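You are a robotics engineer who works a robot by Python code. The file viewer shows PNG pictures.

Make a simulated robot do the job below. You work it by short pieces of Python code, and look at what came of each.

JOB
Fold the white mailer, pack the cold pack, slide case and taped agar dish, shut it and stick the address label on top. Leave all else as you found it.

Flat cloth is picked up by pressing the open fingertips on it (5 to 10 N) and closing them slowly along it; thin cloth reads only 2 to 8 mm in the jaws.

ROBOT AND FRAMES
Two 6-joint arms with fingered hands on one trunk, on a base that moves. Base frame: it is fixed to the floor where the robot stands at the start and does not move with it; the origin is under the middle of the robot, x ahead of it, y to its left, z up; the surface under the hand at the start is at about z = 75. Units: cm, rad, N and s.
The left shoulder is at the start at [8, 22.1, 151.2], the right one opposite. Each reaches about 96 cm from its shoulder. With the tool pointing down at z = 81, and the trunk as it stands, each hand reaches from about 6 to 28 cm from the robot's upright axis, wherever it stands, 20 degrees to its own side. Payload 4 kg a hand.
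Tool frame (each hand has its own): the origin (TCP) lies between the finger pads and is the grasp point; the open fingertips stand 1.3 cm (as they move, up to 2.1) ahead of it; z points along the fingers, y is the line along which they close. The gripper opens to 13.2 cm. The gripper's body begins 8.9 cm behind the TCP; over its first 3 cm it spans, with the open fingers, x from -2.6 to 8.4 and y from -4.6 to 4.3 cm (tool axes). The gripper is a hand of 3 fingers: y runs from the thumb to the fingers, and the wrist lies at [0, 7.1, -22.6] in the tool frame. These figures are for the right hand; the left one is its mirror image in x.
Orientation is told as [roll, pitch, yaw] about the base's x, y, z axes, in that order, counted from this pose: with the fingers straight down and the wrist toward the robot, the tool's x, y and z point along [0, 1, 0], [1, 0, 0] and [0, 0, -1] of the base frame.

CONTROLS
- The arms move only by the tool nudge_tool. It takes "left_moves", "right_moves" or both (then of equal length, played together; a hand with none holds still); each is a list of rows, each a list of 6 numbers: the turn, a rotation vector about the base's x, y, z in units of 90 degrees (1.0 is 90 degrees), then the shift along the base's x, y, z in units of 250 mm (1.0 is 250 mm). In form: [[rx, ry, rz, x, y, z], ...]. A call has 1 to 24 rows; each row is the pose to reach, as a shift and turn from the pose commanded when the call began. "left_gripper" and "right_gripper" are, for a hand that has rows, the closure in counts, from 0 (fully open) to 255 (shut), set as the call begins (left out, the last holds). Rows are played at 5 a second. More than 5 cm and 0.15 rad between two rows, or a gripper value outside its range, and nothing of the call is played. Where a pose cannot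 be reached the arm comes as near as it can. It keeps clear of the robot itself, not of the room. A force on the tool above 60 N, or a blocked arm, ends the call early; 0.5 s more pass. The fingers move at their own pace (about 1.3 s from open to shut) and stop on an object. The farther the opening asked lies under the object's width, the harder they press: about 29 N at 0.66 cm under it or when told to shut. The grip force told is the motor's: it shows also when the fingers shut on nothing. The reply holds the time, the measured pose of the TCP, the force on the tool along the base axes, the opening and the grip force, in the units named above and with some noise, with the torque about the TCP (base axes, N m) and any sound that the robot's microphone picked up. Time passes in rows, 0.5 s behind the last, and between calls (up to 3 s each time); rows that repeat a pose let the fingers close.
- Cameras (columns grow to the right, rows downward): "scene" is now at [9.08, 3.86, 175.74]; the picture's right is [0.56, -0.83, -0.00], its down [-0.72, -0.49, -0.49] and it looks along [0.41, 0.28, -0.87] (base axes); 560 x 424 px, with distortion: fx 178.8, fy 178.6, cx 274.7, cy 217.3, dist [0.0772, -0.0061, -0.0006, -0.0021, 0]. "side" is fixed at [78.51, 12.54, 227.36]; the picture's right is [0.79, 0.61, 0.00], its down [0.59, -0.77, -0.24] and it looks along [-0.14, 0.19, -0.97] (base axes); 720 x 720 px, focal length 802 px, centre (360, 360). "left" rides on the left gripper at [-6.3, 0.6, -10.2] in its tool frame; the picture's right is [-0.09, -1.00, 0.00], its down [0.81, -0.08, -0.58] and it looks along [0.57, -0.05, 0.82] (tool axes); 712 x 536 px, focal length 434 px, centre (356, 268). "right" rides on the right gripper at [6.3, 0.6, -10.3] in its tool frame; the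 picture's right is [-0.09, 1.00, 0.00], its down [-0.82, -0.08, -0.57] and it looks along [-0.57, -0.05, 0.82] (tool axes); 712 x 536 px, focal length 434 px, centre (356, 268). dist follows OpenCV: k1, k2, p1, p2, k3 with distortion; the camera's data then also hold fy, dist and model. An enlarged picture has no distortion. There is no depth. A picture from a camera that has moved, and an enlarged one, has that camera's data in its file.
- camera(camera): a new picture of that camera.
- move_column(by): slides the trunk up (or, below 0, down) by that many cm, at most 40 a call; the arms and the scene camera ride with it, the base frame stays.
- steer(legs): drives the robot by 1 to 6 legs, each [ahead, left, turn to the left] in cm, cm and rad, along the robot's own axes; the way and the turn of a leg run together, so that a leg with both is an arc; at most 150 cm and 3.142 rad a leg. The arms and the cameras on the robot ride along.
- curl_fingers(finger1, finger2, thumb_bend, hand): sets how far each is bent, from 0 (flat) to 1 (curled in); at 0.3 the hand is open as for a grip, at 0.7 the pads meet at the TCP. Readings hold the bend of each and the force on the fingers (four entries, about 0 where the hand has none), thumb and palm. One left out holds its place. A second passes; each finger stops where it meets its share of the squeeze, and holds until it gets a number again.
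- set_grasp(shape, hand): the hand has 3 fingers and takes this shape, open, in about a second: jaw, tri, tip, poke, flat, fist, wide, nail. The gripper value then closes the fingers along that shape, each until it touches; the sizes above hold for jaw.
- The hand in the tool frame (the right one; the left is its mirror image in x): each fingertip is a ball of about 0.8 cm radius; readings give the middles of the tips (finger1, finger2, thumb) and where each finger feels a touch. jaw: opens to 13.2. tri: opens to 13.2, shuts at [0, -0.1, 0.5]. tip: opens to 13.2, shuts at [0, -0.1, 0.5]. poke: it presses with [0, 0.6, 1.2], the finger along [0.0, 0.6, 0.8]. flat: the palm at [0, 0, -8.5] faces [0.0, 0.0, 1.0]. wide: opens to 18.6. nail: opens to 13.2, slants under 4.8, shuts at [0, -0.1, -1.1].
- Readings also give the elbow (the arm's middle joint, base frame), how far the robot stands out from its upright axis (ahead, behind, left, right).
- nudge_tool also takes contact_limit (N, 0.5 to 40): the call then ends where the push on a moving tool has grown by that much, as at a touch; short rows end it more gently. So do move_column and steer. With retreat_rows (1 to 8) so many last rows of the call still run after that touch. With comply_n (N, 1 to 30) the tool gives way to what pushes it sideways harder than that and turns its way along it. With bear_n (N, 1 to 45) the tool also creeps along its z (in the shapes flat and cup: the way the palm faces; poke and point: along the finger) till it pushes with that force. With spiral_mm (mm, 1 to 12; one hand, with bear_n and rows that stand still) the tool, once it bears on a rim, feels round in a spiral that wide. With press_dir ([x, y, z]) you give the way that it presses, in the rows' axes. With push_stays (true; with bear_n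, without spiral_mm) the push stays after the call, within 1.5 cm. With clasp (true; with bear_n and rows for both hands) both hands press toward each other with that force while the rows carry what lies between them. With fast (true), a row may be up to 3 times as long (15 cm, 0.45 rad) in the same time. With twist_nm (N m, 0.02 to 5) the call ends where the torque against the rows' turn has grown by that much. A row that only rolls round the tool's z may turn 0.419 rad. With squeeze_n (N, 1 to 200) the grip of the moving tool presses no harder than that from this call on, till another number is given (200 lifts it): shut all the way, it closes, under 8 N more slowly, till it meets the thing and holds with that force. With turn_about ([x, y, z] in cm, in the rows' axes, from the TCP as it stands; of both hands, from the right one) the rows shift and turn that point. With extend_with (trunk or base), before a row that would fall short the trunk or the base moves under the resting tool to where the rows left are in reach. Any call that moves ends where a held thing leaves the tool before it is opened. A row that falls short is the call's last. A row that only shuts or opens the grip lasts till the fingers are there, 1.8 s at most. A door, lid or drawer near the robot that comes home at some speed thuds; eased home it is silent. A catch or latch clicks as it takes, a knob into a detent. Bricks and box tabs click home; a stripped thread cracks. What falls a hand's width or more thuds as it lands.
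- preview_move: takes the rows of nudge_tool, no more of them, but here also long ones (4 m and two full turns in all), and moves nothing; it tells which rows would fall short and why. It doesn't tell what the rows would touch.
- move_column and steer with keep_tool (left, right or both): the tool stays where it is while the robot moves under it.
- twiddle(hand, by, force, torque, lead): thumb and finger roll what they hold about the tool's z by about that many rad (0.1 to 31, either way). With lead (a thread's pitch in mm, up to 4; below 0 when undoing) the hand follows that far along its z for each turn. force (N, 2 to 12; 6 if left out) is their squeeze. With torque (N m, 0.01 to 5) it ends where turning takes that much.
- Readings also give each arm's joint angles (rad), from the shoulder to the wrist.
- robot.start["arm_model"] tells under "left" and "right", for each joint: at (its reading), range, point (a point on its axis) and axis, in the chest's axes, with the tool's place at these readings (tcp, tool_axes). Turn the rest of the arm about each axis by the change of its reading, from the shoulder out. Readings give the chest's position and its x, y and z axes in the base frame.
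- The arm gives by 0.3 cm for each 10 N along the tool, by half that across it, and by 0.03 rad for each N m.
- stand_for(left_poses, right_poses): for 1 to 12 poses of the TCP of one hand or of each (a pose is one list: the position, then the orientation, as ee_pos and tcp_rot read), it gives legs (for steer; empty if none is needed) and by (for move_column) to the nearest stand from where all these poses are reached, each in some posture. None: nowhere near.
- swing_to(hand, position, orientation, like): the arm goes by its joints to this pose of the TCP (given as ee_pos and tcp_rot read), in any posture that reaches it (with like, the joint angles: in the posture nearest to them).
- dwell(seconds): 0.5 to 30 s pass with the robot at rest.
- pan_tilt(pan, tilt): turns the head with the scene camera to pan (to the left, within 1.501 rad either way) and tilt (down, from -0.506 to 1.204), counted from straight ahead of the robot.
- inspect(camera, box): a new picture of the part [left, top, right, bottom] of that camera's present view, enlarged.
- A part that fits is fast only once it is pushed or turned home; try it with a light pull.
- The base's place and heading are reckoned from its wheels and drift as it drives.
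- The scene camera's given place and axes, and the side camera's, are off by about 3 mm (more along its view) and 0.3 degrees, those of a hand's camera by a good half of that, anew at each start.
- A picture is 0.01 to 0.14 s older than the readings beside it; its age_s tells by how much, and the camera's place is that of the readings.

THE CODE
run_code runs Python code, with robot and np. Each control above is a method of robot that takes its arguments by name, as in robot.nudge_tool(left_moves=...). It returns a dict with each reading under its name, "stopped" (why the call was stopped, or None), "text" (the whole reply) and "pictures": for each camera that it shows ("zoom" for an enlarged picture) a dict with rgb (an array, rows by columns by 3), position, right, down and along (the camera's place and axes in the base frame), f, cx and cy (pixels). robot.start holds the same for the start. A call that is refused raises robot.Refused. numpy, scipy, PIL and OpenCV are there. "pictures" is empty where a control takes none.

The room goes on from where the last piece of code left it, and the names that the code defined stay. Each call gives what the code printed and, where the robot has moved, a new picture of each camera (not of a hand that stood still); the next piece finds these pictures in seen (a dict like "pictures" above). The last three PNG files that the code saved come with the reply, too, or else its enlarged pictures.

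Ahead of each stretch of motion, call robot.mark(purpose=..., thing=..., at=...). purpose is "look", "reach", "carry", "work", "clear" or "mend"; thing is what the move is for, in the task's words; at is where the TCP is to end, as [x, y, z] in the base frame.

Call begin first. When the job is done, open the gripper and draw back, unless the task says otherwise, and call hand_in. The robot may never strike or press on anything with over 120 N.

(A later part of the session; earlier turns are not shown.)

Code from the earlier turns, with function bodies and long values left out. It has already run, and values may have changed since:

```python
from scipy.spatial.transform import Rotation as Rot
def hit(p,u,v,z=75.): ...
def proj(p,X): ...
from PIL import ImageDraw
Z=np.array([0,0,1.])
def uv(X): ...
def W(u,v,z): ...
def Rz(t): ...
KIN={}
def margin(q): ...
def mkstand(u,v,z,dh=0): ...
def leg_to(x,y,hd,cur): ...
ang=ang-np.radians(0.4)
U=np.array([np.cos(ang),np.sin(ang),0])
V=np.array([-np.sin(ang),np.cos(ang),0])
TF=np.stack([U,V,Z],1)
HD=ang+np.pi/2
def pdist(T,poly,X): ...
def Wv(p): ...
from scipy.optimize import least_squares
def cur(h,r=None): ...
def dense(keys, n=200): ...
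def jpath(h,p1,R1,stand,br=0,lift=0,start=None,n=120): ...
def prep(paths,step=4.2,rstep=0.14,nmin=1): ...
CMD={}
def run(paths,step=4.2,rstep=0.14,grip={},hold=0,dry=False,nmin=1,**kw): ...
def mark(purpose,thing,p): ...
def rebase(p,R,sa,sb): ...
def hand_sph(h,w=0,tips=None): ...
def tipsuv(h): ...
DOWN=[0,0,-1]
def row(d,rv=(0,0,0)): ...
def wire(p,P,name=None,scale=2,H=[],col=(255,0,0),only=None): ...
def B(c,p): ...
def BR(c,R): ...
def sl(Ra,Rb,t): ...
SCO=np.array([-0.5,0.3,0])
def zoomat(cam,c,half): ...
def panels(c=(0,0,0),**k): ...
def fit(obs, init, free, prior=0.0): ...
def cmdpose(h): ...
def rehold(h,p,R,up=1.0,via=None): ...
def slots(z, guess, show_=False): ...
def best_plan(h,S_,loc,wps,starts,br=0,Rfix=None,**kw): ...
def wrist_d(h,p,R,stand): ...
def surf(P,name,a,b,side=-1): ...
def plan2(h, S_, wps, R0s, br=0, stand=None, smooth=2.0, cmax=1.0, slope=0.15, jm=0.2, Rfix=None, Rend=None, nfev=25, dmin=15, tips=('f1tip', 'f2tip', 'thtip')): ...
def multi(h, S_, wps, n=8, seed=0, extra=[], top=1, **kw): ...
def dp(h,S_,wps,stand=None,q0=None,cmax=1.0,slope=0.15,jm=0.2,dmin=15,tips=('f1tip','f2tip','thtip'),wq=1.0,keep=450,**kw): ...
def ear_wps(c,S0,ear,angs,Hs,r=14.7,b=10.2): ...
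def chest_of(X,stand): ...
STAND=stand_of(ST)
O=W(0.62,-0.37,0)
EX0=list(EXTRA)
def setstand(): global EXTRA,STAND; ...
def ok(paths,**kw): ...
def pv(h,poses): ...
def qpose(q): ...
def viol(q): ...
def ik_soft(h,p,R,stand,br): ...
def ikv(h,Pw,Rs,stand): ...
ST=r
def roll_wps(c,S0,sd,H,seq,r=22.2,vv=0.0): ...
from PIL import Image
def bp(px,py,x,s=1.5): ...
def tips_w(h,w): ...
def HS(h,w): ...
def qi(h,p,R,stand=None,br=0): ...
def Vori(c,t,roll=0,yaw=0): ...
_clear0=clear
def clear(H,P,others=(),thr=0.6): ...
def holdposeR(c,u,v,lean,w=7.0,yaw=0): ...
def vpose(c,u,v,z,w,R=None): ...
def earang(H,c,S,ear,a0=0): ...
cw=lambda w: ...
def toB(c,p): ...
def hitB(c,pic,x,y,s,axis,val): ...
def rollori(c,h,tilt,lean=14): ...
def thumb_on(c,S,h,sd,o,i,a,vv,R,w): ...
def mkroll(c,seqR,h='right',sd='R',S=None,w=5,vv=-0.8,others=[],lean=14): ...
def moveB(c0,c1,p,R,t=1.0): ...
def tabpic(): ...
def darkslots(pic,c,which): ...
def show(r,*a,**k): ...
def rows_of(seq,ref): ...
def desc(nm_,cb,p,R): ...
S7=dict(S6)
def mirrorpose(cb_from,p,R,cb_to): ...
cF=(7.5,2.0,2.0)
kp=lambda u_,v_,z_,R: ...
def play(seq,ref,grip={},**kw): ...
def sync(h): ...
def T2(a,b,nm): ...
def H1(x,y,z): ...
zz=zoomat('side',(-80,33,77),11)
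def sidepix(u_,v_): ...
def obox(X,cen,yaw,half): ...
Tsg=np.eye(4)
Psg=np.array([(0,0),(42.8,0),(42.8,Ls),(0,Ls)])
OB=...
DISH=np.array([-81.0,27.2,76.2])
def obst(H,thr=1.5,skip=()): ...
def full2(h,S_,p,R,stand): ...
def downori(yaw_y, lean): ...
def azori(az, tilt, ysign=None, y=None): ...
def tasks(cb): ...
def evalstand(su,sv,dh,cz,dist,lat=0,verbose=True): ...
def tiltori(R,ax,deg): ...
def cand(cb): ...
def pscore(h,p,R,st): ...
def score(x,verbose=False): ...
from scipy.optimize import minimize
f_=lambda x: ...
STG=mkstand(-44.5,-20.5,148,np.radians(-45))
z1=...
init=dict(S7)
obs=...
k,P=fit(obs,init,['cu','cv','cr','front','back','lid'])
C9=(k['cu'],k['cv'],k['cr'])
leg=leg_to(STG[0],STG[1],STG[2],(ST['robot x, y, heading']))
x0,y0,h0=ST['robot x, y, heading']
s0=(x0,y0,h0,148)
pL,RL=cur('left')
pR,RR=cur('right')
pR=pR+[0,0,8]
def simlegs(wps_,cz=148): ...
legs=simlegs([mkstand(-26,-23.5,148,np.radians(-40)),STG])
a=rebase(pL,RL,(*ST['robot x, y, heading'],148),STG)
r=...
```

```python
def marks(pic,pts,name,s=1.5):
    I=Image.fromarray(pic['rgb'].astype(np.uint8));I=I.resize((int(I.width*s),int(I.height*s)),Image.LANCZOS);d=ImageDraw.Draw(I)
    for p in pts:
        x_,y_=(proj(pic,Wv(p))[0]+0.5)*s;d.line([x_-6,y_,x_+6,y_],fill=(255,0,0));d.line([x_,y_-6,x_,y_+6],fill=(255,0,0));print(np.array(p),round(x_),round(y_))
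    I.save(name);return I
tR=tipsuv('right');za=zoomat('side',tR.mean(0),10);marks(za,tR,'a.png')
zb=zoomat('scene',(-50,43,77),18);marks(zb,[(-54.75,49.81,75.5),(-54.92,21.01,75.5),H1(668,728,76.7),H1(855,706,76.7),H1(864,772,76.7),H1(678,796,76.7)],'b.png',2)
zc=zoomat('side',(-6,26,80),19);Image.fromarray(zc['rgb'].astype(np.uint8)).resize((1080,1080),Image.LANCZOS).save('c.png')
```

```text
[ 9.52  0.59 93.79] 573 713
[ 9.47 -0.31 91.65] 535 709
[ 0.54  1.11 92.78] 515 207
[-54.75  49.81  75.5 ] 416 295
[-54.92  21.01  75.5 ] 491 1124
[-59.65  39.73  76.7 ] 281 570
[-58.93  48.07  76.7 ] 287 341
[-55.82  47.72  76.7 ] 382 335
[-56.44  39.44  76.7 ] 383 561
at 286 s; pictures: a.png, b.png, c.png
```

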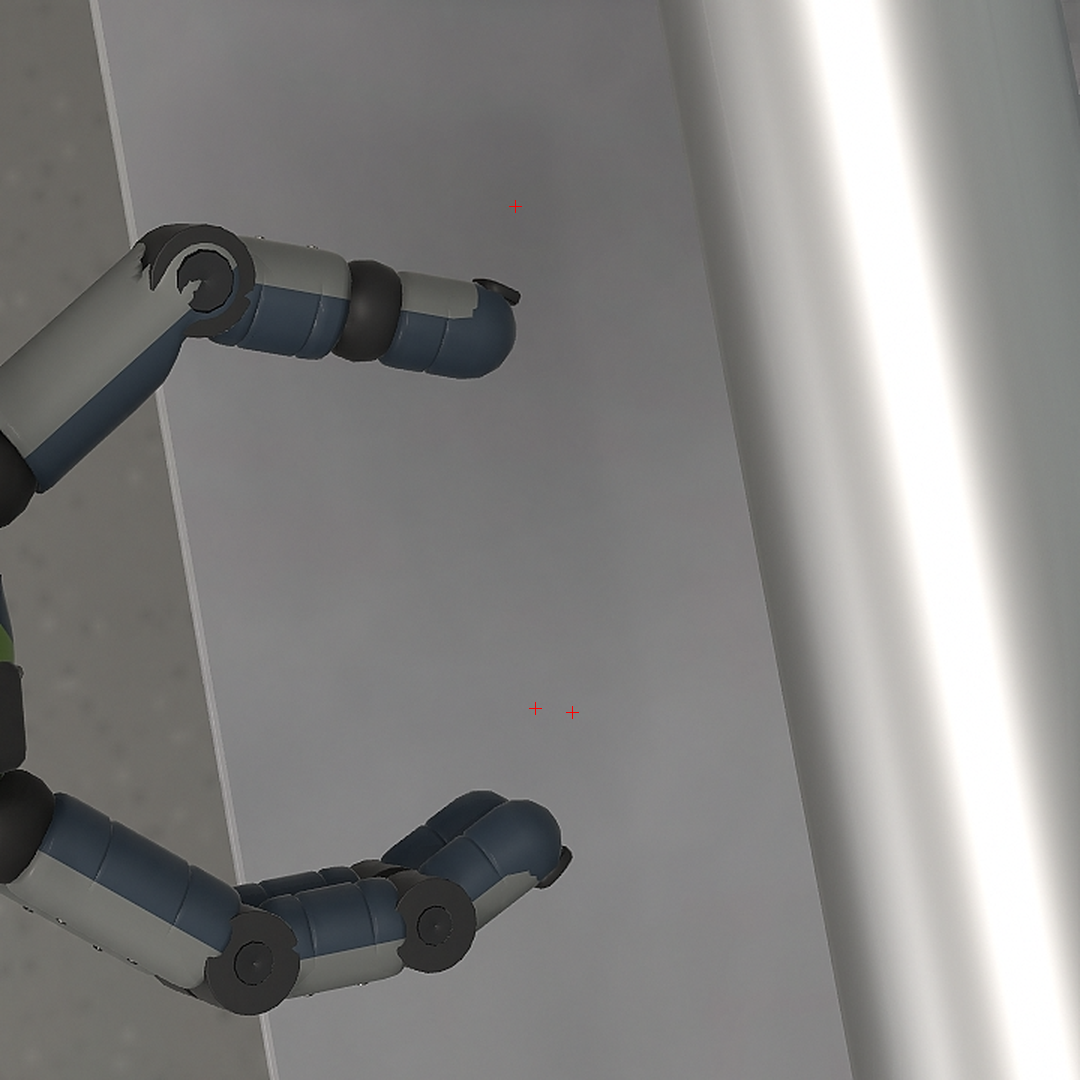

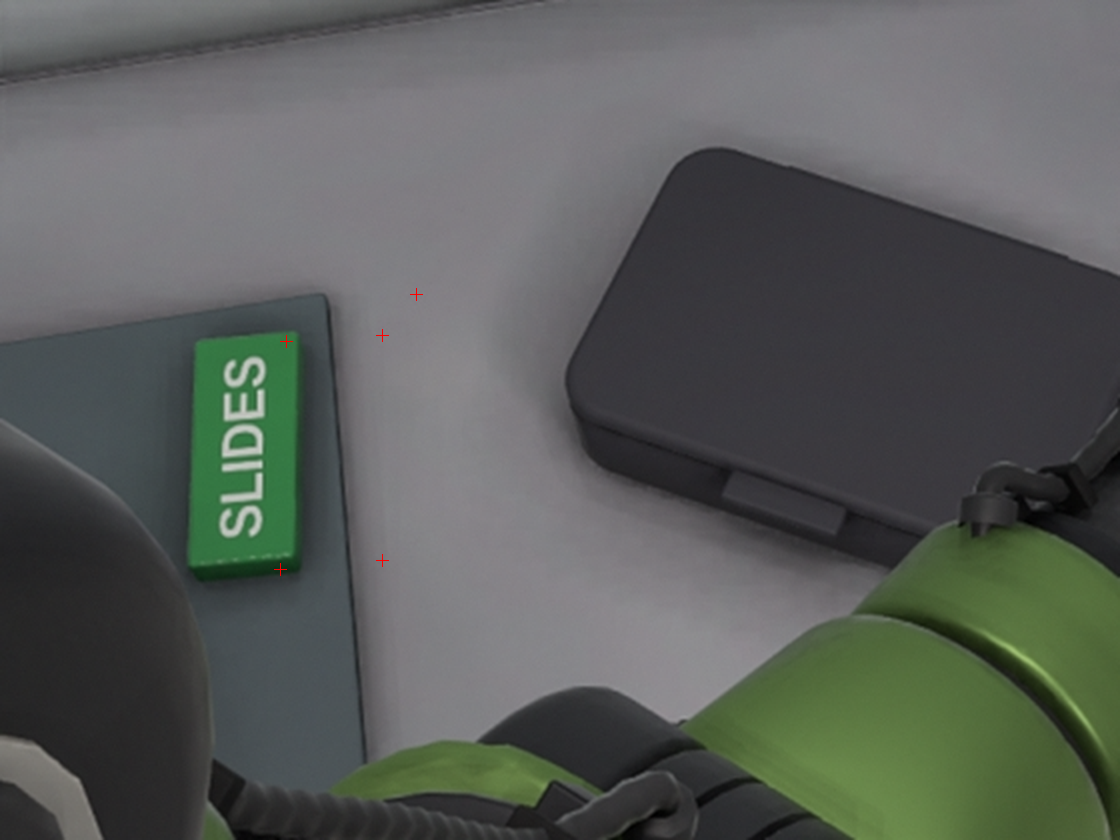

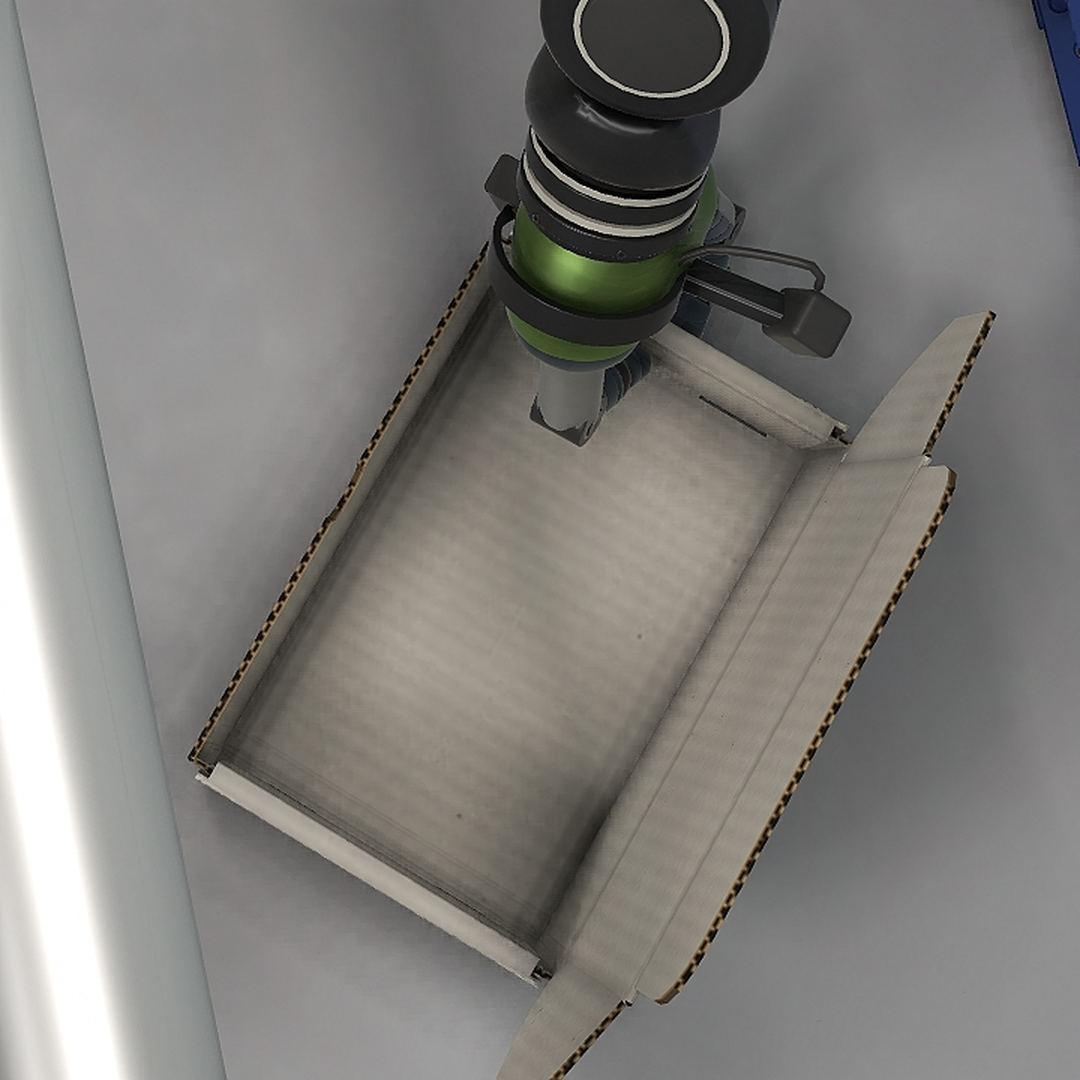

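```python
pairs=[]
for t,(x_,y_) in zip(tR[[0,2]],((516,845),(470,333))): pairs.append((t[:2],uv(hit(za,x_/1.5-.5,y_/1.5-.5,t[2]))[:2]))
zb2=dict(zb);zb2['position']=zb['position']-TF@SCO+TF@Rz(np.radians(-44))@SCO
for tr,(x_,y_) in zip([(-54.75,49.81,75.5),H1(668,728,76.7),H1(855,706,76.7),H1(864,772,76.7),H1(678,796,76.7)],((326,294),(189,567),(196,340),(298,332),(299,557))):
    pairs.append((uv(hit(zb2,x_/2-.5,y_/2-.5,tr[2]))[:2],np.array(tr[:2])))
init=dict(S7);init.update(cu=-4,cv=25,cr=-42)
obs=[(zc,1.5,'front',10.5,-13.1,192,760),(zc,1.5,'back',10.5,13.1,549,978),(zc,1.5,'back',-10.5,13.1,838,430),(zc,1.5,'lid',-9.7,26.1,926,461),(zc,1.5,'lid',9.7,26.1,631,1001),(zc,1.5,'dL',-15.3,23.4,993,314),(zc,1.5,'sR',17.4,-6.4,210,778),(zc,1.5,'sR',17.4,6.4,531,979)]
kS,P=fit(obs,init,['cu','cv','cr','front','back','lid','dL'])
zr=seen['right']
obs=[(zr,1,'oR',10.85,-6.8,250,243),(zr,1,'oR',10.85,6.8,343,141),(zr,1,'front',10.5,-13.1,214,192),(zr,1,'front',-10.5,-13.1,30,101),(zr,1,'oR',17.4,6.8,336,75)]
i2=dict(kS);kR,P=fit(obs,i2,['cu','cv','cr'])
pairs.append((np.array([kR['cu'],kR['cv']]),np.array([kS['cu'],kS['cv']])))
for a,b in pairs: print(a,b-a)
c_=np.array([-44.4,-19.7])
o=least_squares(lambda x:np.concatenate([(c_+Rz(x[2])[:2,:2]@(a-c_)+x[:2]-b)*w_ for (a,b),w_ in zip(pairs,[1,1,.4,.4,.4,.4,.4,1])]),[0,0,0]);print(o.x[:2],np.degrees(o.x[2]),o.fun)
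```

```text
{'front': 84.87, 'back': 89.26, 'lid': -6.59, 'eFR': 90.0, 'eBR': 90.0, 'oR': 90.0, 'iR': 180.0, 'eFL': 90.0, 'eBL': 90.0, 'dR': 10.0, 'oL': 90.0, 'iL': 180.0, 'cu': -4.09, 'cv': 24.9, 'cr': -42.47, 'dL': -3.09} res [0.02 0.14 0.2  0.2  0.05 0.11 0.14 0.02]
{'front': 84.87, 'back': 89.26, 'lid': -6.59, 'eFR': 90.0, 'eBR': 90.0, 'oR': 90.0, 'iR': 180.0, 'eFL': 90.0, 'eBL': 90.0, 'dR': 10.0, 'oL': 90.0, 'iL': 180.0, 'cu': -6.19, 'cv': 25.95, 'cr': -42.41, 'dL': -3.09} res [0.26 0.33 0.23 0.15 0.19]
[9.52 0.59] [ 2.02 -1.43]
[0.54 1.11] [ 2.06 -1.24]
[-57.39  50.68] [ 2.64 -0.87]
[-62.16  40.63] [ 2.51 -0.9 ]
[-61.52  48.96] [ 2.59 -0.88]
[-58.2   48.64] [ 2.38 -0.91]
[-58.7   40.34] [ 2.27 -0.89]
[-6.19 25.95] [ 2.11 -1.05]
[ 1.88 -0.93] -0.4209097606296465 [ 0.01  0.11 -0.02 -0.01 -0.1   0.01 -0.08  0.04 -0.08  0.03  0.    0.03  0.02  0.03  0.11 -0.16]
at 286 s; pictures: none, as the robot has not moved
```

```python
def reanchor(t,th,c_):
    global O,U,V,TF,ang,HD,DOWN
    uo=np.array(c_)+Rz(-th)[:2,:2]@(-np.array(t)-np.array(c_));O=W(uo[0],uo[1],0);ang=ang-th;HD=HD-th
    U=np.array([np.cos(ang),np.sin(ang),0]);V=np.array([-np.sin(ang),np.cos(ang),0]);TF=np.stack([U,V,Z],1)
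print(ang,np.arctan2(U[1],U[0]),HD-ang)
reanchor(o.x[:2],o.x[2],c_);SCO=Rz(np.radians(-44))@SCO;setstand()
EXTRA=[EX0[0],([0,0,-9],[1,1,-8]),EX0[2],([0,0,-9],[1,1,-8]),([57,-150,0],[130,-25,95])]
print(tipsuv('right'),uv([STAND[0],STAND[1],0]),np.degrees(STAND[2]-HD))
C10=(kS['cu'],kS['cv'],kS['cr']);S7.update(front=84.5,back=88.5,lid=-5,dL=-2)
su,sv=uv([STAND[0],STAND[1],0])[:2];dh=np.degrees(STAND[2]-HD)
f_=lambda y:-score([su,sv,dh,148.07,148.07,148.07,*y])
o2=minimize(f_,[-6,13,-55],method='Nelder-Mead',options=dict(maxfev=150,initial_simplex=np.vstack([[-6,13,-55],np.array([-6,13,-55])+np.diag([3,3,6])])))
print(o2.x,-o2.fun);score([su,sv,dh,148.07,148.07,148.07,*o2.x],True)
```

```text
-0.7103490055616921 -0.7103490055616921 1.5707963267948966
[[11.55 -0.73 93.79]
 [11.49 -1.64 91.65]
 [ 2.57 -0.15 92.78]] [-42.52 -20.66   0.  ] -45.42372629714847
[ -5.32  11.54 -59.15] 0.054995996085438176
pack 1 0.18 q [ 1.26  0.52  0.56 -0.35 -1.74 -0.05] m 0.26 D 71 wd 51
slide 0 0.61 q [ 0.81  0.48  0.65 -0.2  -1.82 -0.01] m 0.19 D 70 wd 50
dish 2 0.92 q [ 1.49  0.24  1.03 -0.44 -1.82 -0.68] m 0.18 D 66 wd 44
rear 1 1.05 q [-0.7   0.42  0.73 -0.76 -1.36 -0.76] m 0.43 D 70 wd 49
front 1 1.5 q [-0.75  0.24  1.01 -0.71 -1.49 -0.82] m 0.52 D 66 wd 44
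fL0 3 0.69 q [ 0.14  0.51  0.66  0.98 -1.87 -0.24] m 0.14 D 70 wd 52
fL1 2 0.63 q [-0.13 -0.08  1.57  1.05 -1.17  0.64] m 0.84 D 56 wd 35
fR0 3 1.17 q [ 0.38  0.03  1.35  1.12 -1.77  0.06] m 0.23 D 61 wd 38
fR1 0 1.5 q [-0.19 -0.34  1.53  1.85 -0.5  -0.25] m 0.81 D 57 wd 22
tk0 0 0.92 q [-0.56  0.23  1.68 -0.03 -1.82  0.32] m 0.18 D 54 wd 46
tin 1 1.5 q [-0.88 -0.28  1.54 -1.22 -1.01 -0.33] m 0.87 D 57 wd 25
hold 1 1.5 q [ 0.18  0.18  0.85  0.93 -1.7  -0.27] m 0.30 D 68 wd 38
label 0 1.5 q [ 0.66  0.27  0.85 -0.69 -1.27  1.93] m 0.55 D 68 wd 43
lab 0 1.34 q [-0.26  0.08  1.47  0.08 -1.54 -1.46] m 0.46 D 58 wd 41
at 286 s; pictures: none, as the robot has not moved
```

```python
cT=(-6.5,13.0,-55.0)
pL0,RL0=sync('left')
pathS=[moveB(C10,cT,pL0,RL0,t) for t in np.linspace(0,1,30)]
def chk2(h,path,w_,P=None,others=(),thr=1.5,skip=(),tips=None,**kw):
    seq,n=prep({h:path},**kw);worst={};mm=9;Dm=0;qs=[]
    for i,(p,R) in enumerate(seq[h]):
        ww=w_(i,n) if callable(w_) else w_
        H=full2(h,HS(h,ww) if tips is None else hand_sph(h,tips=tips),p,R,STAND);q,D,_=ik_soft(h,Wv(p),R,STAND,0);mm=min(mm,margin(q));Dm=max(Dm,D);qs.append(q)
        d=obst(H,thr,skip)
        if P is not None: d.update(_clear0(H,P,others,min(thr,1.0)))
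        for k_,v in d.items():
            if v<worst.get(k_,(9,))[0]: worst[k_]=(v,i)
    print(h,'n',n,'margin %.2f Dmax %.1f maxdq %.2f'%(mm,Dm,np.abs(np.diff(qs,axis=0)).max() if n>1 else 0),worst)
    return worst
chk2('left',pathS,1.0,thr=4,step=2)
PT=panels(cT,**S7);HRw=full2('right',HS('right',7.4),*cur('right'),STAND)
print(_clear0(HRw,PT,[],4))
Cp=np.array([-80.3,36.8,0]);a9=np.radians(9.7);av=np.array([-np.sin(a9),np.cos(a9),0]);bv=np.array([np.cos(a9),np.sin(a9),0])
Rpk=downori(105,13);ppk=Cp+0.9*bv+np.array([0,0,76.85]);print(qi('left',ppk,Rpk),obst(full2('left',HS('left',12),ppk,Rpk,STAND),1.5))
p1,R1=pathS[-1]
k1=[(p1,R1),(p1+np.array([0,0,3.0]),R1),(p1+BR(cT,np.eye(3))@np.array([-1.5,-1.0,9.0]),R1)]
phov=ppk+np.array([1.2,0,9.0])
for lift in (2,5,8):
    jp=jpath('left',phov,Rpk,STAND,lift=lift,start=k1[-1])
    pathG=dense(k1+[jp[i] for i in (15,35,60,85,105,119)])
    chk2('left',pathG,12,PT,[HRw],3.5)
```

```text
left n 7 margin 0.75 Dmax 65.0 maxdq 0.04 {'arm-sign': (0.0, 5)}
{}
q [ 1.28  0.51  0.6  -0.32 -1.77 -0.1 ] m 0.24 D 71 wd 51 {'cam-block': 1.5, 'cam-label': 1.3, 'f1-mat': 0.7, 'f1tip-mat': -0.1, 'f2-mat': 1.3, 'f2tip-mat': 0.4, 'th-mat': 1.1, 'thtip-mat': 0.2, 'f1-pack': 0.7, 'f1tip-pack': 0.8, 'f2-pack': 0.5, 'f2tip-pack': 0.6, 'th-pack': 0.6, 'thtip-pack': 0.7, 'th-dish': 1.1, 'thtip-dish': 0.8}
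left n 22 margin -0.13 Dmax 64.4 maxdq 0.15 {'arm-sign': (0.9, 0), 'th-case': (2.8, 12), 'thtip-case': (1.9, 12), 'th-block': (1.1, 17), 'thtip-block': (0.2, 17), 'th-label': (1.0, 17), 'thtip-label': (0.2, 17), 'thtip-bar': (3.2, 17)}
left n 22 margin -0.13 Dmax 64.4 maxdq 0.15 {'arm-sign': (0.9, 0), 'thtip-block': (1.7, 19), 'th-block': (2.6, 19), 'th-label': (2.4, 19), 'thtip-label': (1.6, 18)}
left n 22 margin -0.15 Dmax 64.4 maxdq 0.15 {'arm-sign': (0.9, 0), 'thtip-block': (2.4, 20), 'thtip-label': (2.4, 19), 'th-block': (3.1, 20), 'th-label': (3.3, 19)}
at 286 s; pictures: none, as the robot has not moved
```

```python
def signclr(h,p,R,st):
    q,D,el=ik_soft(h,Wv(p),R,st,0);el=uv(el);wr=np.array(p)+TF.T@R@np.array([0,7.1,-22.6])
    ts=np.linspace(0,1,11);X=np.array([wr+(el-wr)*t for t in ts]);rad=np.interp(ts,[0,.2,.4,.6,.8,1],[5.8,4.3,3.8,4.8,5.5,6.5])
    return (pdist(Tsg,Psg,X)-rad-0.2).min()
print('now',signclr('left',pL0,RL0,STAND))
_cand0=cand
def cand(cb):
    P1,P2,P3=_cand0(cb);yb=cb[2];Bz=lambda u_,v_,z_:B(cb,(u_,v_,75.25+z_))
    P1['pack']=[('left',ppk,downori(105,13))];P1['rear']=[('left',Bz(0,2.5,1.5),downori(yb+5,13))]
    P2['fL0']=[('left',Bz(-13.7,7.3,14.3),azori(yb+a,t,1)) for a in (35,42) for t in (20,30)]
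    P2['fL1']=[('left',Bz(-7.8,3.6,14.3),azori(yb+78,t,1)) for t in (30,40,48)]
    return P1,P2,P3
for cz1 in (148.07,145.5):
  for bu,bv,by in [(-6.5,13,-55),(-4,13,-55),(-4,16,-55),(-4,13,-62),(-2,12,-62),(-5,17,-62),(-3,15,-65),(-6,18,-55)]:
    cb_=(bu,bv,by);sc=min(signclr('left',*moveB(C10,cb_,pL0,RL0,t),STAND) for t in (0.5,0.75,1))
    out={}
    for Pn_,cz in zip(cand(cb_),(cz1,148.07,148.07)):
        st=(*STAND[:3],cz)
        for nm_,cs in Pn_.items(): out[nm_]=max(pscore(*c_,st) for c_ in cs)
    print(cz1,cb_,'pinch %.1f'%sc,{a:round(float(b),2) for a,b in out.items() if b<0.8})
```

```text
now 2.6529984606263435
148.07 (-6.5, 13, -55) pinch -0.3 {'pack': 0.37, 'slide': 0.61}
148.07 (-4, 13, -55) pinch 0.2 {'pack': 0.37, 'slide': 0.61, 'rear': -0.08, 'hold': 0.45}
148.07 (-4, 16, -55) pinch 1.0 {'pack': 0.37, 'slide': 0.61, 'rear': -0.28, 'hold': -0.26}
148.07 (-4, 13, -62) pinch 0.9 {'pack': 0.37, 'slide': 0.61, 'rear': 0.36, 'fL0': 0.22}
148.07 (-2, 12, -62) pinch 1.3 {'pack': 0.37, 'slide': 0.61, 'rear': -0.55, 'fL0': -0.02}
148.07 (-5, 17, -62) pinch 2.3 {'pack': 0.37, 'slide': 0.61, 'rear': 0.56, 'fL0': -1.09}
148.07 (-3, 15, -65) pinch 2.6 {'pack': 0.37, 'slide': 0.61, 'rear': -0.04, 'fL0': -1.67}
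148.07 (-6, 18, -55) pinch 1.4 {'pack': 0.37, 'slide': 0.61, 'rear': 0.49, 'fL0': 0.6, 'hold': -0.16}
145.5 (-6.5, 13, -55) pinch -0.3 {'pack': 0.55, 'slide': 0.37, 'dish': 0.3}
145.5 (-4, 13, -55) pinch 0.2 {'pack': 0.55, 'slide': 0.37, 'dish': 0.3, 'hold': 0.45}
145.5 (-4, 16, -55) pinch 1.0 {'pack': 0.55, 'slide': 0.37, 'dish': 0.3, 'hold': -0.26}
145.5 (-4, 13, -62) pinch 0.9 {'pack': 0.55, 'slide': 0.37, 'dish': 0.3, 'fL0': 0.22}
145.5 (-2, 12, -62) pinch 1.3 {'pack': 0.55, 'slide': 0.37, 'dish': 0.3, 'rear': 0.6, 'fL0': -0.02}
145.5 (-5, 17, -62) pinch 2.3 {'pack': 0.55, 'slide': 0.37, 'dish': 0.3, 'fL0': -1.09}
145.5 (-3, 15, -65) pinch 2.6 {'pack': 0.55, 'slide': 0.37, 'dish': 0.3, 'fL0': -1.67}
145.5 (-6, 18, -55) pinch 1.4 {'pack': 0.55, 'slide': 0.37, 'dish': 0.3, 'fL0': 0.6, 'hold': -0.16}
at 286 s; pictures: none, as the robot has not moved
```

```python
def relax(h,p,R,lim=1.86,st=None):
    st=STAND if st is None else st
    for _ in range(40):
        q,D,_e=ik_soft(h,Wv(p),R,st,0)
        if q[5]>=-lim and D<71.2: break
        a=st[2]+KIN[h]['sg']*q[0];ax=np.array([np.sin(a),-np.cos(a),0]);R=Rot.from_rotvec(ax*0.015).as_matrix()@R
    return np.array(p),R
cT=(-5.5,17.0,-59.0);PT=panels(cT,**S7)
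pathS=[moveB(C10,cT,pL0,RL0,t) for t in np.linspace(0,1,30)]
print([round(signclr('left',*pathS[i],STAND),1) for i in (0,10,20,29)],_clear0(HRw,PT,[],4))
p1,R1=pathS[-1]
k1=[(p1,R1),(p1+np.array([0,0,3.0]),R1),(p1+BR(cT,np.eye(3))@np.array([-1.5,-1.0,9.0]),R1)]
hov=relax('left',ppk+np.array([0.3,-0.3,9.0]),Rpk);print(hov[0],(TF.T@hov[1])[:,2],qi('left',*hov))
mids=[relax('left',p,sl(R1,Rpk,t)) for p,t in (((-27,31,92),0.25),((-47,37,94.5),0.55),((-66,38,94),0.85),((-76.5,37,90.5),1))]
pathG=dense(k1+mids+[hov])
chk2('left',pathG,12,PT,[HRw],3.5)
for p,R in k1+mids+[hov]: print(p,(TF.T@R)[:,2],qi('left',p,R))
print(ok({'left':pathS+pathG}))
```

```text
[np.float64(2.7), np.float64(2.3), np.float64(1.9), np.float64(1.7)] {}
[-79.11  36.65  85.85] [-0.39  0.28 -0.88] q [ 1.28  0.08  1.52 -0.33 -1.85 -0.12] m 0.16 D 57 wd 41
left n 21 margin 0.04 Dmax 63.0 maxdq 0.16 {'arm-sign': (2.3, 0), 'th-block': (3.4, 19), 'thtip-block': (3.3, 19)}
[-12.24  26.08  78.14] [ 0.2   0.13 -0.97] q [-0.04  0.19  1.13  0.76 -1.32  1.1 ] m 0.68 D 65 wd 43
[-12.24  26.08  81.14] [ 0.2   0.13 -0.97] q [-0.04  0.16  1.26  0.74 -1.4   1.17] m 0.61 D 62 wd 43
[-13.86  26.85  87.14] [ 0.2   0.13 -0.97] q [-0.    0.12  1.49  0.73 -1.57  1.27] m 0.44 D 58 wd 43
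[-27  31  92] [ 0.2   0.24 -0.95] q [ 0.28 -0.05  1.84  0.65 -1.86  1.05] m 0.15 D 50 wd 36
[-47.   37.   94.5] [ 0.02  0.57 -0.82] q [ 0.71 -0.23  2.08  0.29 -1.87  0.47] m 0.14 D 43 wd 29
[-66  38  94] [-0.3   0.5  -0.81] q [ 1.05 -0.12  1.98 -0.1  -1.95  0.1 ] m 0.05 D 46 wd 33
[-76.5  37.   90.5] [-0.43  0.4  -0.81] q [ 1.23 -0.03  1.77 -0.29 -1.85 -0.07] m 0.16 D 51 wd 37
[-79.11  36.65  85.85] [-0.39  0.28 -0.88] q [ 1.28  0.08  1.52 -0.33 -1.85 -0.12] m 0.16 D 57 wd 41
True
at 286 s; pictures: scene, side
```

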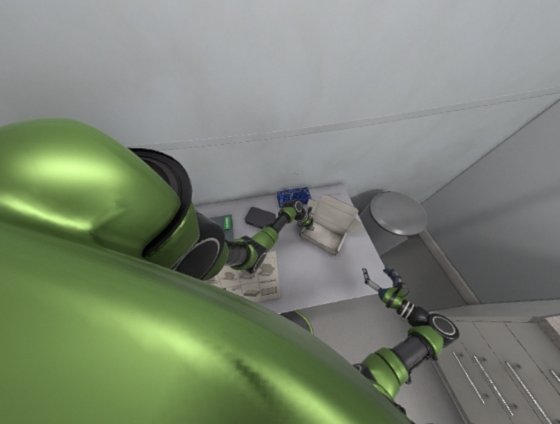

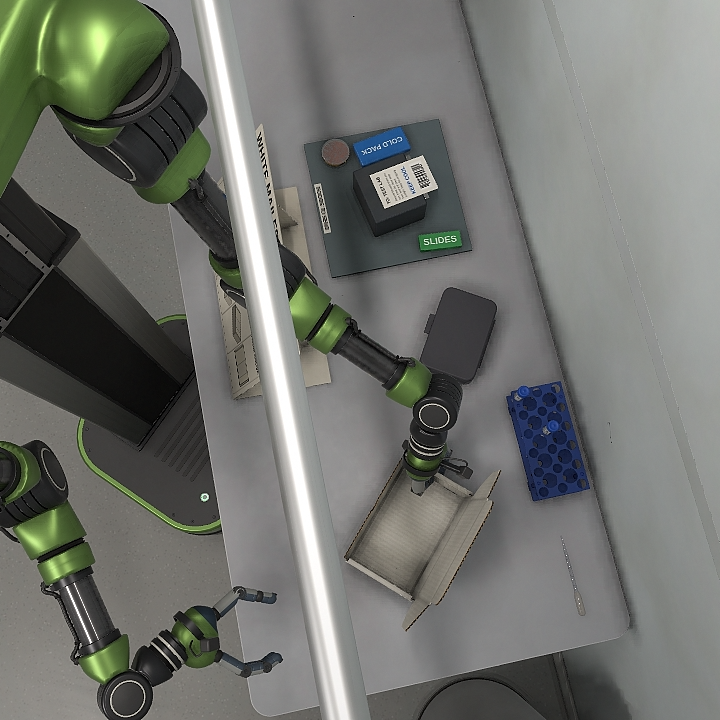

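```python
mids=[relax('left',p,sl(R1,Rpk,t)) for p,t in (((-27,32,91),0.25),((-47,39,92.5),0.55),((-66,39,92.7),0.85),((-76.5,37.3,90.0),1))]
pathG=dense(k1+mids+[hov]);w=chk2('left',pathG,12,PT,[HRw],3.5)
if min(w.values())[0]>1.8:
    mark('carry','the mailer',p1)
    r=run({'left':pathS},step=2.0)
    if not r['stopped']:
        mark('reach','cold pack',hov[0])
        r=robot.nudge_tool(left_moves=[row((0,0,0))]*2,left_gripper=cw(12),squeeze_n=200);show(r)
        r=run({'left':pathG},step=4.4)
        zl=robot.camera(camera='left')['pictures']['left']
        zc=zoomat('side',(-5,17,80),19);Image.fromarray(zc['rgb'].astype(np.uint8)).resize((1080,1080),Image.LANCZOS).save('c.png')
```

```text
left n 21 margin 0.07 Dmax 63.0 maxdq 0.16 {'arm-sign': (2.3, 0), 'thtip-block': (3.0, 18), 'th-block': (3.3, 19)}
t 287.1 stopped: None | base [23.91, 12.22, 0.075] chest [24.16, 12.34, 148.07]
  left uvz [-12.45  26.31  78.21] z [ 0.2   0.13 -0.97] y [-0.52  0.85  0.01] F [-0.39  1.24  0.  ] w 0.79 g 20.1 ff [9.2, 9.3, 0.1, 0.1, 18.3, 0.0]
  right uvz [ 6.95 -1.18 92.99] z [ 0.12  0.9  -0.41] y [ 0.99 -0.13  0.  ] F [ 0.04  1.34 -0.8 ] w 7.46 g 0.1 ff [0.0, 0.0, 0.0, 0.1, 0.0, 0.0]
  >> left joints allow a turn about the tool's z of: [4.538, -1.396]
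t 288.9 stopped: None | base [23.91, 12.22, 0.075] chest [24.16, 12.35, 148.07]
  left uvz [-12.45  26.29  78.2 ] z [ 0.2   0.13 -0.97] y [-0.52  0.85  0.01] F [-1.09 -0.27 -0.3 ] w 11.98 g 0.1 ff [0.1, 0.0, 0.0, 0.1, 0.0, 0.1]
  right uvz [ 6.95 -1.18 92.99] z [ 0.12  0.9  -0.41] y [ 0.99 -0.13  0.  ] F [0.61 0.52 0.1 ] w 7.46 g 0.1 ff [0.1, 0.0, 0.1, 0.0, 0.0, 0.0]
  >> left joints allow a turn about the tool's z of: [4.538, -1.396]
t 293.5 stopped: None | base [23.91, 12.22, 0.075] chest [24.1, 12.58, 148.06]
  left uvz [-79.22  36.82  85.92] z [-0.39  0.28 -0.88] y [-0.22  0.9   0.38] F [0.65 0.16 0.  ] w 11.98 g 0.1 ff [0.0, 0.0, 0.1, 0.0, 0.0, 0.0]
  right uvz [ 6.95 -1.19 92.85] z [ 0.12  0.9  -0.41] y [ 0.99 -0.13  0.  ] F [-0.15 -0.13 -0.5 ] w 7.46 g 0.1 ff [0.1, 0.0, 0.0, 0.0, 0.0, 0.0]
  >> left joints allow a turn about the tool's z of: [2.618, -2.967]
at 294 s; pictures: scene, left, side, c.png
```

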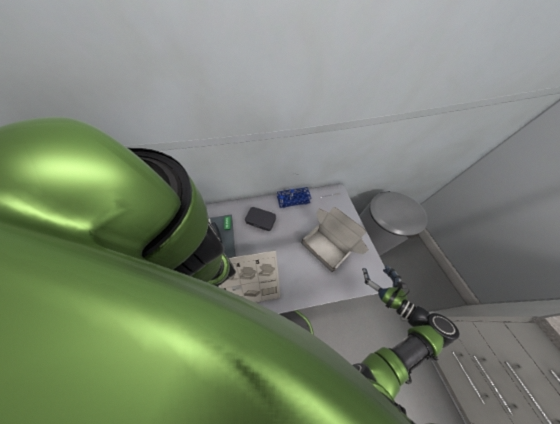

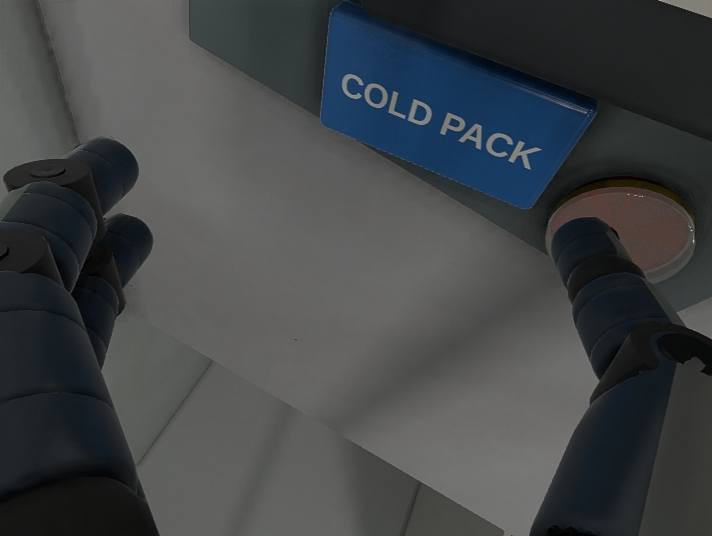

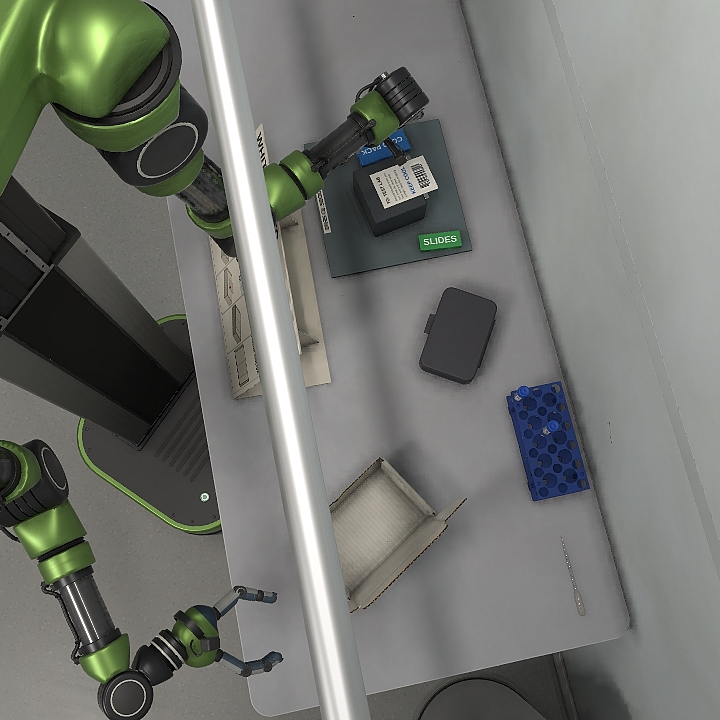

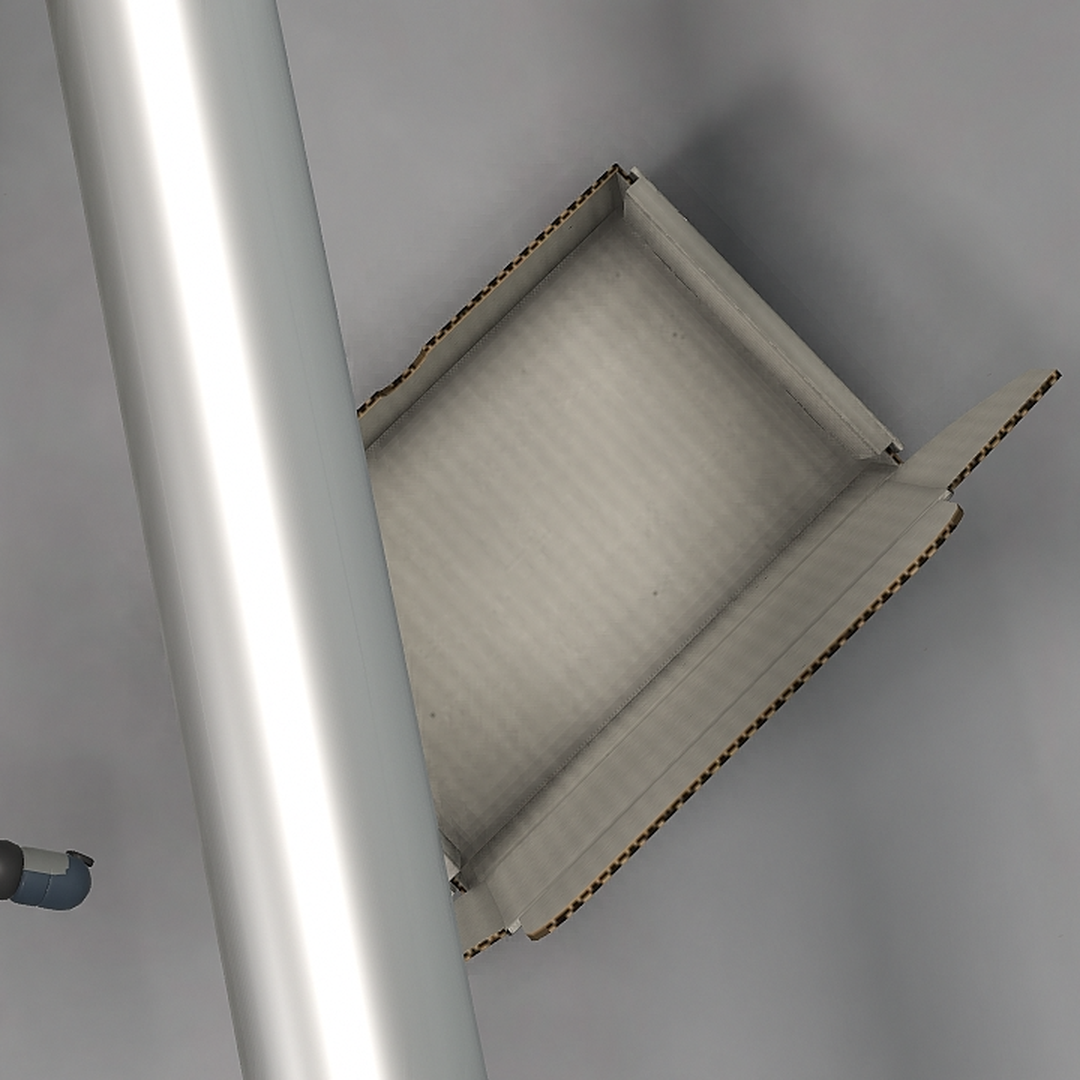

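```python
a=np.clip(zl['rgb'].astype(float)*1.8,0,255).astype(np.uint8);zl2=dict(zl);zl2['rgb']=a
def boxpts(cen,yaw,half,zs=(1,)):
    return [np.array(cen)+Rz(np.radians(yaw))@np.array([sx*half[0],sy*half[1],sz*half[2]]) for sz in zs for sx,sy in ((-1,-1),(-1,1),(1,1),(1,-1))]
pts=boxpts(*OB['pack'],zs=(1,-1))+[np.array([-84.67,50.08,75.5]),np.array([-72.8,29.15,82.9])]+[DISH+np.array([2.85*np.cos(t),2.85*np.sin(t),0.8]) for t in np.arange(8)*np.pi/4]
marks(zl2,pts,'a.png',2)
init=dict(S7);init.update(cu=cT[0],cv=cT[1],cr=cT[2])
obs=[(zc,1.5,'front',-10.5,-13.1,616,166),(zc,1.5,'back',10.5,13.1,464,889),(zc,1.5,'back',-10.5,13.1,901,460),(zc,1.5,'lid',-9.7,26.1,947,494),(zc,1.5,'lid',9.7,26.1,515,929),(zc,1.5,'dL',-15.3,23.4,1058,373),(zc,1.5,'sL',-17.4,-6.4,640,176),(zc,1.5,'sL',-17.4,6.4,895,440)]
kS,P=fit(obs,init,['cu','cv','cr','front','back','lid','dL'])
zs_=zoomat('scene',(-5,17,81),21);wire(zs_,P,'b.png',2,only=['base','oL','oR','front','back','dL','lid','dR','tuck'])
```

```text
[-81.91  31.1   77.15] 1061 414
[-83.71  41.64  77.15] 633 232
[-78.69  42.5   77.15] 656 3
[-76.89  31.96  77.15] 1202 215
[-81.91  31.1   75.45] 1074 369
[-83.71  41.64  75.45] 665 197
[-78.69  42.5   75.45] 694 -27
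[-76.89  31.96  75.45] 1209 170
[-84.67  50.08  75.5 ] 370 57
[-72.8   29.15  82.9 ] 1712 323
[-78.15  27.2   77.  ] 1365 395
[-78.98  29.22  77.  ] 1239 369
[-81.    30.05  77.  ] 1131 409
[-83.02  29.22  77.  ] 1101 480
[-83.85  27.2   77.  ] 1149 541
[-83.02  25.18  77.  ] 1247 568
[-81.    24.35  77.  ] 1355 545
[-78.98  25.18  77.  ] 1413 474
{'front': 84.7, 'back': 87.23, 'lid': -3.74, 'eFR': 90.0, 'eBR': 90.0, 'oR': 90.0, 'iR': 180.0, 'eFL': 90.0, 'eBL': 90.0, 'dR': 10.0, 'oL': 90.0, 'iL': 180.0, 'dL': -1.65, 'cu': -5.49, 'cv': 17.23, 'cr': -58.35} res [0.02 0.1  0.07 0.13 0.16 0.07 0.02 0.01]
at 294 s; pictures: a.png, b.png
```

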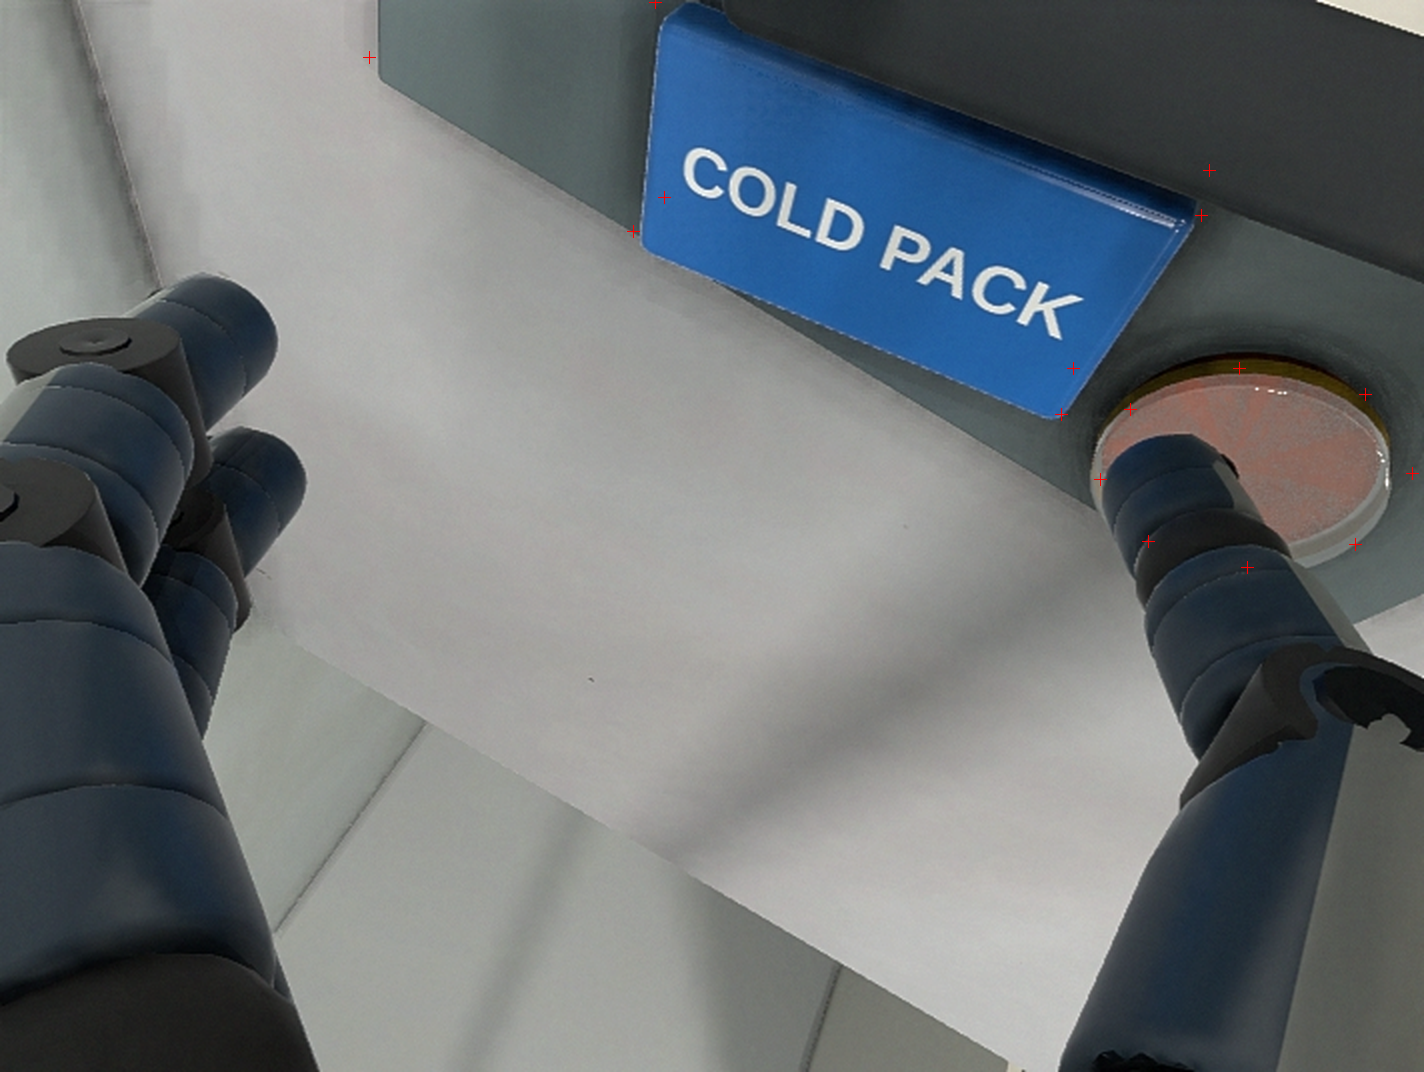

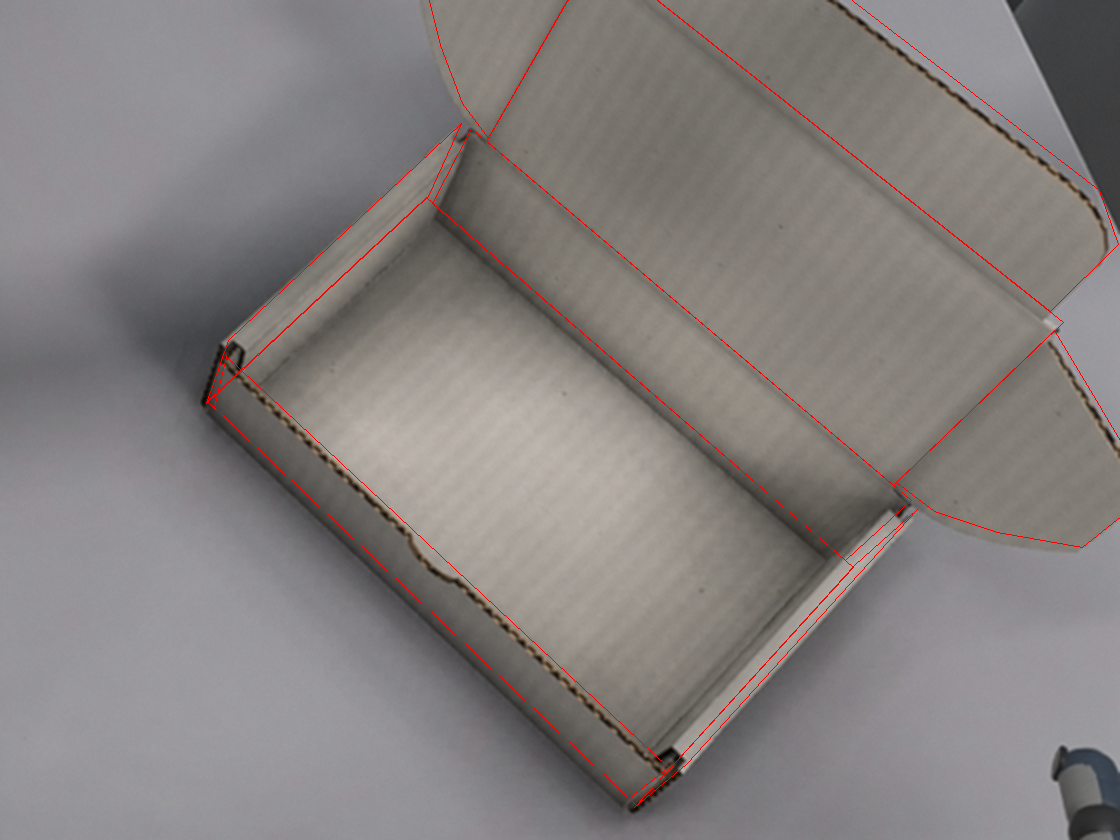

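```python
cT=(kS['cu']-0.1,kS['cv'],kS['cr']);S7.update(front=84.7,back=87.2,lid=-3,dL=-1.5);PT=panels(cT,**S7)
def Hs(pic,s,x_,y_,z): return uv(hit(pic,x_/s-.5,y_/s-.5,z))
# text marks on the pack's top, seen by both cameras: (side zoom zz at 1.5x, hand camera at 2x)
txt=[((511,543),(1066,338)),((531,586),(1082,296)),((742,497),(858,238)),((921,425),(683,172))]
for z in (76.9,77.2,77.5):
    print(z,[np.round(Hs(zl,2,*b,z)-Hs(zz,1.5,*a_,z),2)[:2] for a_,b in txt],'mat',(Hs(zl,2,380,78,z-1.7)-H1(762,200,z-1.7))[:2])
for z in (77.2,):
    print('pack',[Hs(zl,2,*q,z) for q in ((640,250),(1058,420),(1194,226),(660,22))])
    e=[Hs(zl,2,*q,77.0)[:2] for q in ((1092,470),(1130,403),(1240,372),(1330,388),(1391,470),(1362,535),(1310,566))]
    o3=least_squares(lambda x:[np.hypot(*(p-x[:2]))-x[2] for p in e],[-81,27,2.8]);print('dish',o3.x,o3.fun)
print('block left top edge',[Hs(zl,2,*q,82.9) for q in ((735,25),(1200,198),(1420,275))],'label',[Hs(zl,2,*q,83) for q in ((1318,2),(1420,35))])
```

```text
76.9 [array([-2.53,  0.39]), array([-2.58,  0.56]), array([-3.06,  0.38]), array([-3.11,  0.51])] mat [-2.89  0.48]
77.2 [array([-2.5 ,  0.51]), array([-2.56,  0.67]), array([-3.01,  0.42]), array([-3.05,  0.49])] mat [-2.8   0.33]
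77.5 [array([-2.46,  0.63]), array([-2.54,  0.78]), array([-2.97,  0.46]), array([-2.99,  0.46])] mat [-2.71  0.18]
pack [array([-84.05,  41.34,  77.2 ]), array([-82.05,  31.07,  77.2 ]), array([-77.08,  31.94,  77.2 ]), array([-78.94,  42.31,  77.2 ])]
dish [-81.27  27.28   2.87] [-0.08  0.04  0.03  0.04 -0.11 -0.03  0.11]
block left top edge [array([-75.28,  39.42,  82.9 ]), array([-74.25,  33.79,  82.9 ]), array([-73.77,  31.45,  82.9 ])] label [array([-72.27,  34.29,  83.  ]), array([-72.1 ,  33.38,  83.  ])]
at 294 s; pictures: none, as the robot has not moved
```

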